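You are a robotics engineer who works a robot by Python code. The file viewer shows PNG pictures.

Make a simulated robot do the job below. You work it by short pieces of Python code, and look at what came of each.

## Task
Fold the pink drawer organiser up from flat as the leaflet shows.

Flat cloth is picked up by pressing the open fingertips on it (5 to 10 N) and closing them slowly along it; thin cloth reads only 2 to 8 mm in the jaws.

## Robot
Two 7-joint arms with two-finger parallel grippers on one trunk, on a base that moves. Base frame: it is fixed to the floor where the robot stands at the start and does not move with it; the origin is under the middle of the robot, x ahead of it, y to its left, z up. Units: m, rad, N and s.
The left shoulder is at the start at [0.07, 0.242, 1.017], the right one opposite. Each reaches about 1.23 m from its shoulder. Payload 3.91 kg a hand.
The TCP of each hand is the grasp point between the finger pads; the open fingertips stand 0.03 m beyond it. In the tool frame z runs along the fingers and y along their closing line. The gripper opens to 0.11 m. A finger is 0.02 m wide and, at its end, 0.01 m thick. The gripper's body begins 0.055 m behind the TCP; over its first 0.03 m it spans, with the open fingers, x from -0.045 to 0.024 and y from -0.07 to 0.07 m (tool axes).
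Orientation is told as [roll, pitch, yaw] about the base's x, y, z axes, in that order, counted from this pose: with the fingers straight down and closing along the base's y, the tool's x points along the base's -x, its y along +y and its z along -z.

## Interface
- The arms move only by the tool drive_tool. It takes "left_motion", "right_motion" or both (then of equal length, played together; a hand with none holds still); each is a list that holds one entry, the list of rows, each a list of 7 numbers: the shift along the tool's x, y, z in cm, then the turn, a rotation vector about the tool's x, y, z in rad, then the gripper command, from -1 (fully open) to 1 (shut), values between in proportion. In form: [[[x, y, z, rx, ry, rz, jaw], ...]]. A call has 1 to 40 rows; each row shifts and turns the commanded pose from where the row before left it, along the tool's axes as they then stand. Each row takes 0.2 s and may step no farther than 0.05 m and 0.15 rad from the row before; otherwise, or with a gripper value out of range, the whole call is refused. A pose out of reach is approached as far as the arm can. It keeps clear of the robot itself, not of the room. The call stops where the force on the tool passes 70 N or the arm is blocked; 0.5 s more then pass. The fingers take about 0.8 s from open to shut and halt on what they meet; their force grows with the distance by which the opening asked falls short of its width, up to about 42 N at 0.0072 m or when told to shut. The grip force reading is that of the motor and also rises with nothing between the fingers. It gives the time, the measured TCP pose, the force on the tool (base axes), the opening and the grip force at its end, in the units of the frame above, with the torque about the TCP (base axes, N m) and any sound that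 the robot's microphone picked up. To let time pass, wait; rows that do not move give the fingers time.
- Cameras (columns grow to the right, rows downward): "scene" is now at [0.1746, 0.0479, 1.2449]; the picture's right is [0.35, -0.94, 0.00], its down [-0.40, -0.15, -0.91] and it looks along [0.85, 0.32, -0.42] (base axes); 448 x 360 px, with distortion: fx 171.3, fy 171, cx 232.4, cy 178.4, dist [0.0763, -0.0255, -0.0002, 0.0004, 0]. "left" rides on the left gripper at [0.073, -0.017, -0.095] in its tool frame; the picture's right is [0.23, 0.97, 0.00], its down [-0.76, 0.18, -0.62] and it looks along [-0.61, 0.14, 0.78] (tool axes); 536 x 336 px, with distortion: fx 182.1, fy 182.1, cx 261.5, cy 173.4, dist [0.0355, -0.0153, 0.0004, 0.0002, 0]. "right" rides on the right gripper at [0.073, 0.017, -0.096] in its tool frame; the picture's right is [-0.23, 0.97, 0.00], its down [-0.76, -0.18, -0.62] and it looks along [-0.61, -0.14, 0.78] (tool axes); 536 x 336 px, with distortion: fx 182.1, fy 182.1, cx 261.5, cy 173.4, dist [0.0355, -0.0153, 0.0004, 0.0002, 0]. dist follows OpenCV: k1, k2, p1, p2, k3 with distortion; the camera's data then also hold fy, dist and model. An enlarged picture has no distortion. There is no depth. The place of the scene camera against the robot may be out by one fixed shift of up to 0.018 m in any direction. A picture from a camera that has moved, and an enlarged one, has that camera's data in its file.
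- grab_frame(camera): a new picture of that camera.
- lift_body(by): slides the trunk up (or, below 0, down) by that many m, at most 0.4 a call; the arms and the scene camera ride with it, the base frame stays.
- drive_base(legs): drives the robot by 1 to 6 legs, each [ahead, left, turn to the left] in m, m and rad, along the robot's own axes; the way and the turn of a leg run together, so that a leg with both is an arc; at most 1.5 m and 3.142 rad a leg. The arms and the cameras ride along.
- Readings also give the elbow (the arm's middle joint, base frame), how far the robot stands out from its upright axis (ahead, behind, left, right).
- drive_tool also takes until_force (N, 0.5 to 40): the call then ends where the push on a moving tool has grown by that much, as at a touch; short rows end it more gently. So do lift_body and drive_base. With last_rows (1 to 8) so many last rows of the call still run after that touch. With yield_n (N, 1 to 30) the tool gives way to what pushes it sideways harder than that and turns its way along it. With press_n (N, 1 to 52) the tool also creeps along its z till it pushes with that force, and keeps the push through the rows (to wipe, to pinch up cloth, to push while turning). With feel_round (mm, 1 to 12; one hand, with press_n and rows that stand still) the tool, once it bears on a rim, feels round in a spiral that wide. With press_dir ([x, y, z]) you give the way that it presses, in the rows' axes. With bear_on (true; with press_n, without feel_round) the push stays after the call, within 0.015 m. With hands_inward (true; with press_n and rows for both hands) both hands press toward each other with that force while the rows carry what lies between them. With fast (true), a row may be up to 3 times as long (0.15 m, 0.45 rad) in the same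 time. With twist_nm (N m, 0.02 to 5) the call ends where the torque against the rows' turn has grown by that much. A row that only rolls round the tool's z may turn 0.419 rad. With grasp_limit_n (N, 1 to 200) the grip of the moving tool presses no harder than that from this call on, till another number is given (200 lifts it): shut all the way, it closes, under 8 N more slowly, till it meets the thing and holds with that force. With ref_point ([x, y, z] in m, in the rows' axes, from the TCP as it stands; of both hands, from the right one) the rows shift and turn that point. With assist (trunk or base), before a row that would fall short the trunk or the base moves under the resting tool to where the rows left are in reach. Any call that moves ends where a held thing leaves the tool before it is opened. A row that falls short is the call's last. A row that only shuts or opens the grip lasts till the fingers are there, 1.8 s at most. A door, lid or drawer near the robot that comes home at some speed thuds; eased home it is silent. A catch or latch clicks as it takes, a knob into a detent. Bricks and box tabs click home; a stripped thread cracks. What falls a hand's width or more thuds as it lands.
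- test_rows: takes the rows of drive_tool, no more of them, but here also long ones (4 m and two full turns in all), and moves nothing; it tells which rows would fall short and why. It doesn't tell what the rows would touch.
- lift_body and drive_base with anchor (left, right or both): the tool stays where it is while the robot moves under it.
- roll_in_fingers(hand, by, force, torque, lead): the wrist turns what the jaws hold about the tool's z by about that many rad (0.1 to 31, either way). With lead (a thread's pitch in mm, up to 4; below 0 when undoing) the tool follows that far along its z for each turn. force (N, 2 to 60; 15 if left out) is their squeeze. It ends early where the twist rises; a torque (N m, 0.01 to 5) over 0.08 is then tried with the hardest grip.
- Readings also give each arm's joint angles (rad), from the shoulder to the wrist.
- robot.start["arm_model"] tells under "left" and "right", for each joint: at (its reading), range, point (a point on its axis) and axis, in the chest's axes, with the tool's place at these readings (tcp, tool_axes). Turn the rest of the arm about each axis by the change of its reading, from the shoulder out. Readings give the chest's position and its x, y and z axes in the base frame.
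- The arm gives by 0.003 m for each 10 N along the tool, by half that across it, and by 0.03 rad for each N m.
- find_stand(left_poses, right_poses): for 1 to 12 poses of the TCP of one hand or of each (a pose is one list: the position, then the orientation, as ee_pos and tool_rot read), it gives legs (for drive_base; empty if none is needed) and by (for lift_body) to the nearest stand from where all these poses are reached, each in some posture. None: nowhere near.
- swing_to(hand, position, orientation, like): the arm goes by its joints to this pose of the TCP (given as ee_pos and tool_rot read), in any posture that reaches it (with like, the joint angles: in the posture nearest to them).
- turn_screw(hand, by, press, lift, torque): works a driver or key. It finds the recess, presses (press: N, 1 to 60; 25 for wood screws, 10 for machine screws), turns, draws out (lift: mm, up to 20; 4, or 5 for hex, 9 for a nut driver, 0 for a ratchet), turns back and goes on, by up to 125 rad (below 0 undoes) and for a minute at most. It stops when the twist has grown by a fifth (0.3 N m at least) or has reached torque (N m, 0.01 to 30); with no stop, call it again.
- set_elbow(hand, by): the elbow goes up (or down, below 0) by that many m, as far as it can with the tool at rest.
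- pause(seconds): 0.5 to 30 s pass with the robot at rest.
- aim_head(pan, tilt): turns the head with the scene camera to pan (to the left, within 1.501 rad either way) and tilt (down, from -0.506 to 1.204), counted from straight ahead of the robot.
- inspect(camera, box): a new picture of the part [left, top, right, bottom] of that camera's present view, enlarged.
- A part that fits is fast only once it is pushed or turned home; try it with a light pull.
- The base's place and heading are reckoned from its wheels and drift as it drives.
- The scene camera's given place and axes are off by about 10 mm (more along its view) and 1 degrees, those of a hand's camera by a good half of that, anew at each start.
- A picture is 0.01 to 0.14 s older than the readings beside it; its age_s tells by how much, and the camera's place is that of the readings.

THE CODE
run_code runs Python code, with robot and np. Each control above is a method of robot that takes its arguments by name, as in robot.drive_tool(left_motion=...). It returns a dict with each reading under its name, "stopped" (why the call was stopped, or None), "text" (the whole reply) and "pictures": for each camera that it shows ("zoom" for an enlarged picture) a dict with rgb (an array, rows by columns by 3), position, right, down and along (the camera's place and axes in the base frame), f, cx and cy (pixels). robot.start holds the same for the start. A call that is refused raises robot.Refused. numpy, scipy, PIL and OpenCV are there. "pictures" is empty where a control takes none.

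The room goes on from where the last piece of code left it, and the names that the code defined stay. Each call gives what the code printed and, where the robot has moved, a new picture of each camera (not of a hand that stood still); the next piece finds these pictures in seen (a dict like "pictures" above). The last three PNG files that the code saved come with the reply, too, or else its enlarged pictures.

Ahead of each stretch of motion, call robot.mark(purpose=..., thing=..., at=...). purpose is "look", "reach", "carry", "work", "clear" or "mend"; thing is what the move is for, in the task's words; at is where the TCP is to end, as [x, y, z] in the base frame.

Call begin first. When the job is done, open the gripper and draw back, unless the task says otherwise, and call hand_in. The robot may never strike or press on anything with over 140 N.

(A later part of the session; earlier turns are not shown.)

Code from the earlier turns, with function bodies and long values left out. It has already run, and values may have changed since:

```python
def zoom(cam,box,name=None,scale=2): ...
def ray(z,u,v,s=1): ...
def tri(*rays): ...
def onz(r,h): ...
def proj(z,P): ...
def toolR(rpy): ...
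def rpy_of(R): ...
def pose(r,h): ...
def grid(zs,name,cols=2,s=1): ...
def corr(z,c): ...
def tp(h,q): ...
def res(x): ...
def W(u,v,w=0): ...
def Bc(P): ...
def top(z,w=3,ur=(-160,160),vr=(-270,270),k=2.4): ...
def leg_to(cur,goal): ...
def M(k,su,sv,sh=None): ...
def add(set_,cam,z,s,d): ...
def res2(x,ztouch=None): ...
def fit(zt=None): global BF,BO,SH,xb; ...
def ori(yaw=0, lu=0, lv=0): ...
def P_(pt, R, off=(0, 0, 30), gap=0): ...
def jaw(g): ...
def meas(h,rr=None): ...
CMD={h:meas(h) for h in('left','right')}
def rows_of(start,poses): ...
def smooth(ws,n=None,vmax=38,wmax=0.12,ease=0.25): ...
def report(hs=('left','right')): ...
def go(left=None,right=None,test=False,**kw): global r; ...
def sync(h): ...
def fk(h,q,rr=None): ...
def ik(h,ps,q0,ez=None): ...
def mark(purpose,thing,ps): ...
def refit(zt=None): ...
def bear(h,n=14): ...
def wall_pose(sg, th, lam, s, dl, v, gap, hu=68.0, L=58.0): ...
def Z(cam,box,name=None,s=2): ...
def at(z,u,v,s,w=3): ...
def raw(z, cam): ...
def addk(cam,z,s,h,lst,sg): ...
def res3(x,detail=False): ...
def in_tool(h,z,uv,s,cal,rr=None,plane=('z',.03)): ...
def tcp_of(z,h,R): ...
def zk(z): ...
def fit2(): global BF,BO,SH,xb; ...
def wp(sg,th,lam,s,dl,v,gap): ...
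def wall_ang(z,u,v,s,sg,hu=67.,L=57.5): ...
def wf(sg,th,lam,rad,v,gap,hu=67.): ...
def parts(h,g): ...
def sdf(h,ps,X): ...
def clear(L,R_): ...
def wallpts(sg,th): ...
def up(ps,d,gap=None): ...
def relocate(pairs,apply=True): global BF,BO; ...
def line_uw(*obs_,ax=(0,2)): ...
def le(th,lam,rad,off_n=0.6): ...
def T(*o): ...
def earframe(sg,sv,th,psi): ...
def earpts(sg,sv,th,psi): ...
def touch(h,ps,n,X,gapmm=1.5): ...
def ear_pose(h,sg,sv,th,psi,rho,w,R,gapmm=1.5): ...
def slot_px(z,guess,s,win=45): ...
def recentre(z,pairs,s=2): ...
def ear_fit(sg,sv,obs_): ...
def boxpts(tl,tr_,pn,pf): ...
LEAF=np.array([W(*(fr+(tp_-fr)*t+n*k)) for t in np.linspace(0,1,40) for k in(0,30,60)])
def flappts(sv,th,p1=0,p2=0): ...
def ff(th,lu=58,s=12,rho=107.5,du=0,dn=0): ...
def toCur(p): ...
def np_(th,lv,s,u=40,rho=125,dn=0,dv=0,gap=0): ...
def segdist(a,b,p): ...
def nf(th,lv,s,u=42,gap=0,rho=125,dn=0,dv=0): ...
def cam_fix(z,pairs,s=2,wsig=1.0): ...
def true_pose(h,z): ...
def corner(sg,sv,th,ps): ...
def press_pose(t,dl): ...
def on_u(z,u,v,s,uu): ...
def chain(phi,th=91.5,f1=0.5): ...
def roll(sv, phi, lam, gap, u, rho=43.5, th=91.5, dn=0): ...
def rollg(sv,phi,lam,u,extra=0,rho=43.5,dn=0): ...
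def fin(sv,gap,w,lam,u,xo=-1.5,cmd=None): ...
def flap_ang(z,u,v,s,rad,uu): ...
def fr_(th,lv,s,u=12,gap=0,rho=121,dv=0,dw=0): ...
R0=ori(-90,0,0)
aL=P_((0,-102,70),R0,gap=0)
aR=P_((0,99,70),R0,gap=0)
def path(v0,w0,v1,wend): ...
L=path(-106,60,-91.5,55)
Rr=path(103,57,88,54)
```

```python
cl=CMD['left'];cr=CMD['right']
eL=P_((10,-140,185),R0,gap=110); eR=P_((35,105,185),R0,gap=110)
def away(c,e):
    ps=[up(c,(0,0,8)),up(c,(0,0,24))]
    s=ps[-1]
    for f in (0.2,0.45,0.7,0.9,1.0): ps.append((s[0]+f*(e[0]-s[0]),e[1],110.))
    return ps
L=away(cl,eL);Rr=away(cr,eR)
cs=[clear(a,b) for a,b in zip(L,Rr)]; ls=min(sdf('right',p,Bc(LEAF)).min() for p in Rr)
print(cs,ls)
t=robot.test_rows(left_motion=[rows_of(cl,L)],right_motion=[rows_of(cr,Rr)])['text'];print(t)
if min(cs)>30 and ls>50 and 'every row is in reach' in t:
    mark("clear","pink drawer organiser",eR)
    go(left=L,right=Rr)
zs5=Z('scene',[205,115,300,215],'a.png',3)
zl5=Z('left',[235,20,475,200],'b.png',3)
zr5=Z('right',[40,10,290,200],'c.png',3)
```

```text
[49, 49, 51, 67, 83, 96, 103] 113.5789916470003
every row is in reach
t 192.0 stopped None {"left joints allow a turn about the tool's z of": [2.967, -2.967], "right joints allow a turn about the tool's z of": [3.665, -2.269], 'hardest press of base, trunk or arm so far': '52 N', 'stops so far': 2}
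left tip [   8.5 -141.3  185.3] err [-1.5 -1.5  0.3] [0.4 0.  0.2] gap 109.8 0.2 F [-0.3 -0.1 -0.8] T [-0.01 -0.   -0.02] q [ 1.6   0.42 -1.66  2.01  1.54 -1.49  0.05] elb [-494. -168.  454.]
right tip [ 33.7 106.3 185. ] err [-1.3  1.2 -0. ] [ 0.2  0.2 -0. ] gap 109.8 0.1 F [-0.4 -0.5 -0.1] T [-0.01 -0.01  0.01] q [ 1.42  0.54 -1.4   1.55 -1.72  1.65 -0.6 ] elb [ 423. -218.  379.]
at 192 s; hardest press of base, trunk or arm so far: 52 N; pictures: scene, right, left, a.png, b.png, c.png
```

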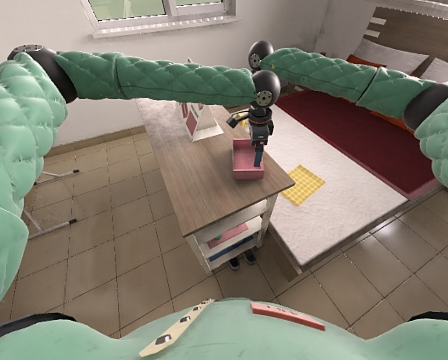

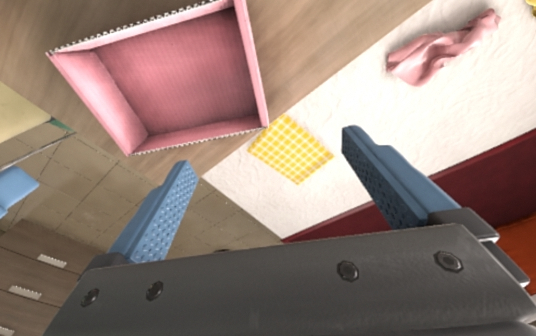

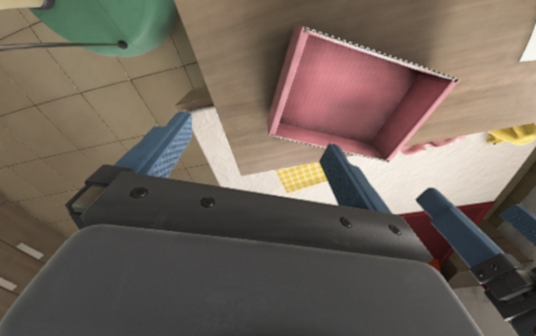

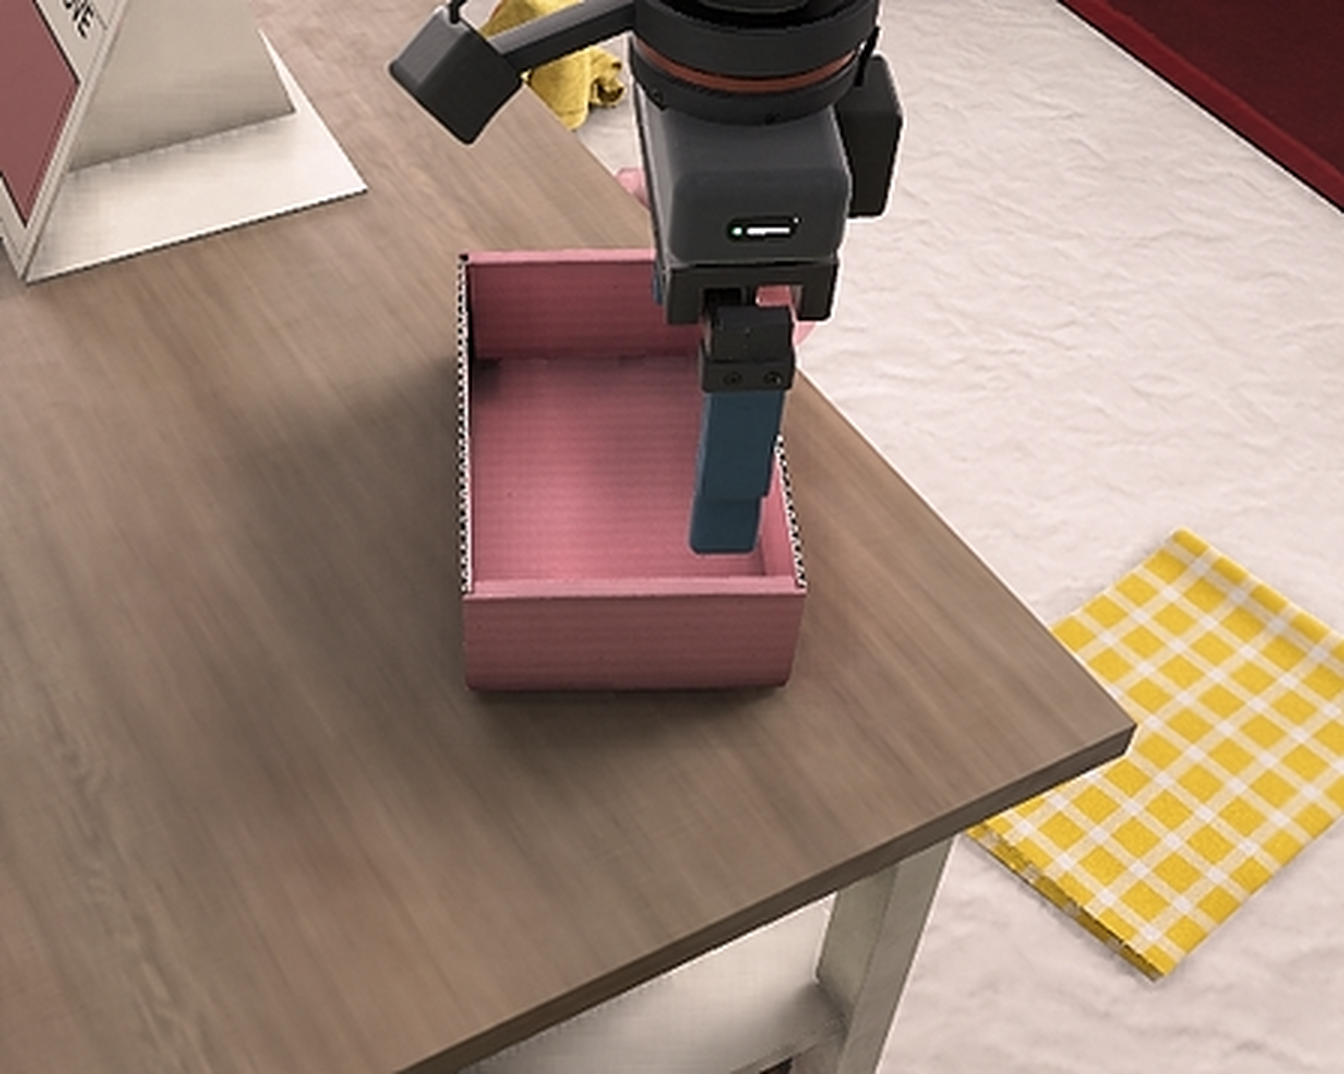

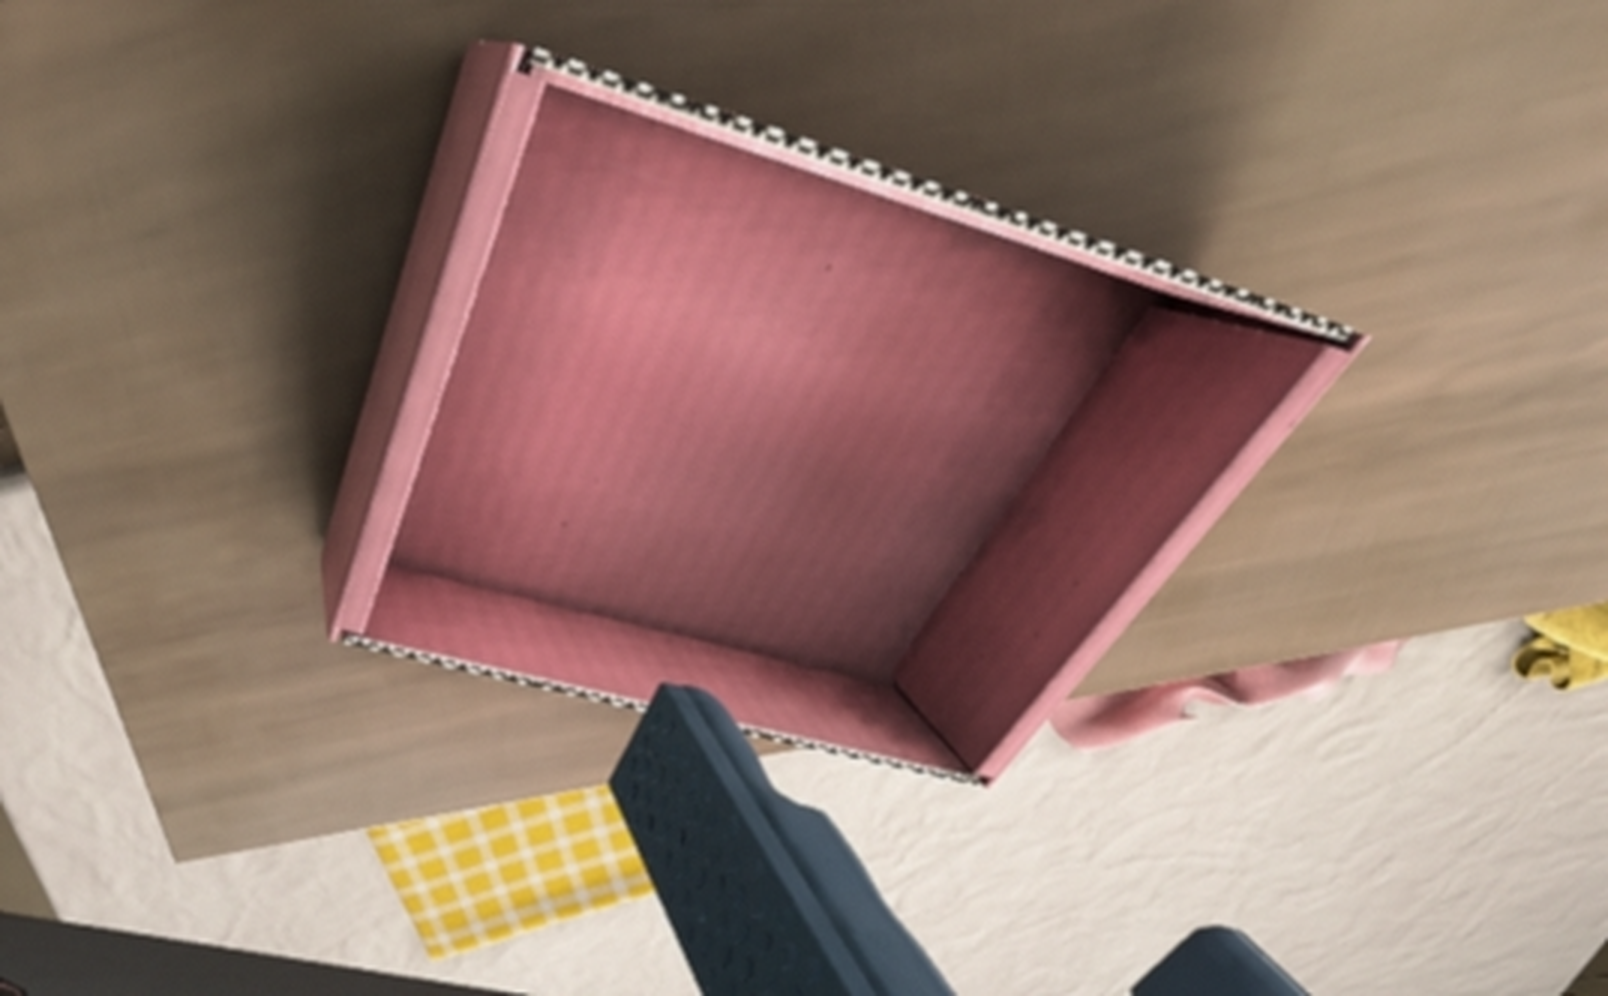

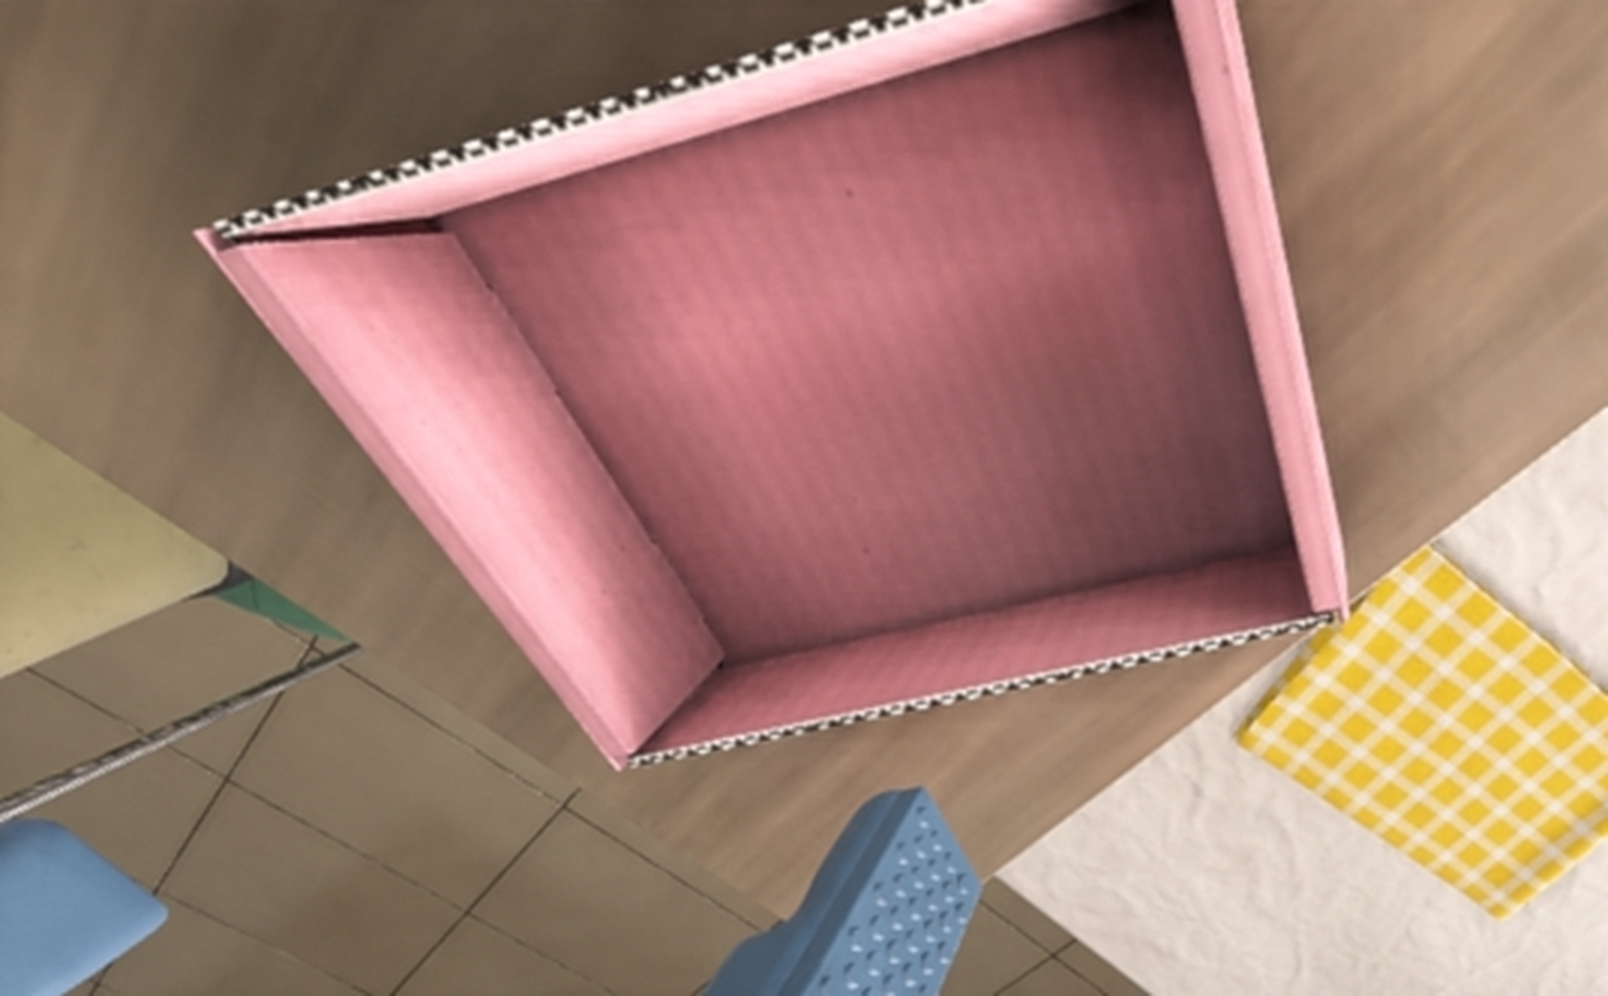

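Request:
hand_in()

```text
Handed in.
```

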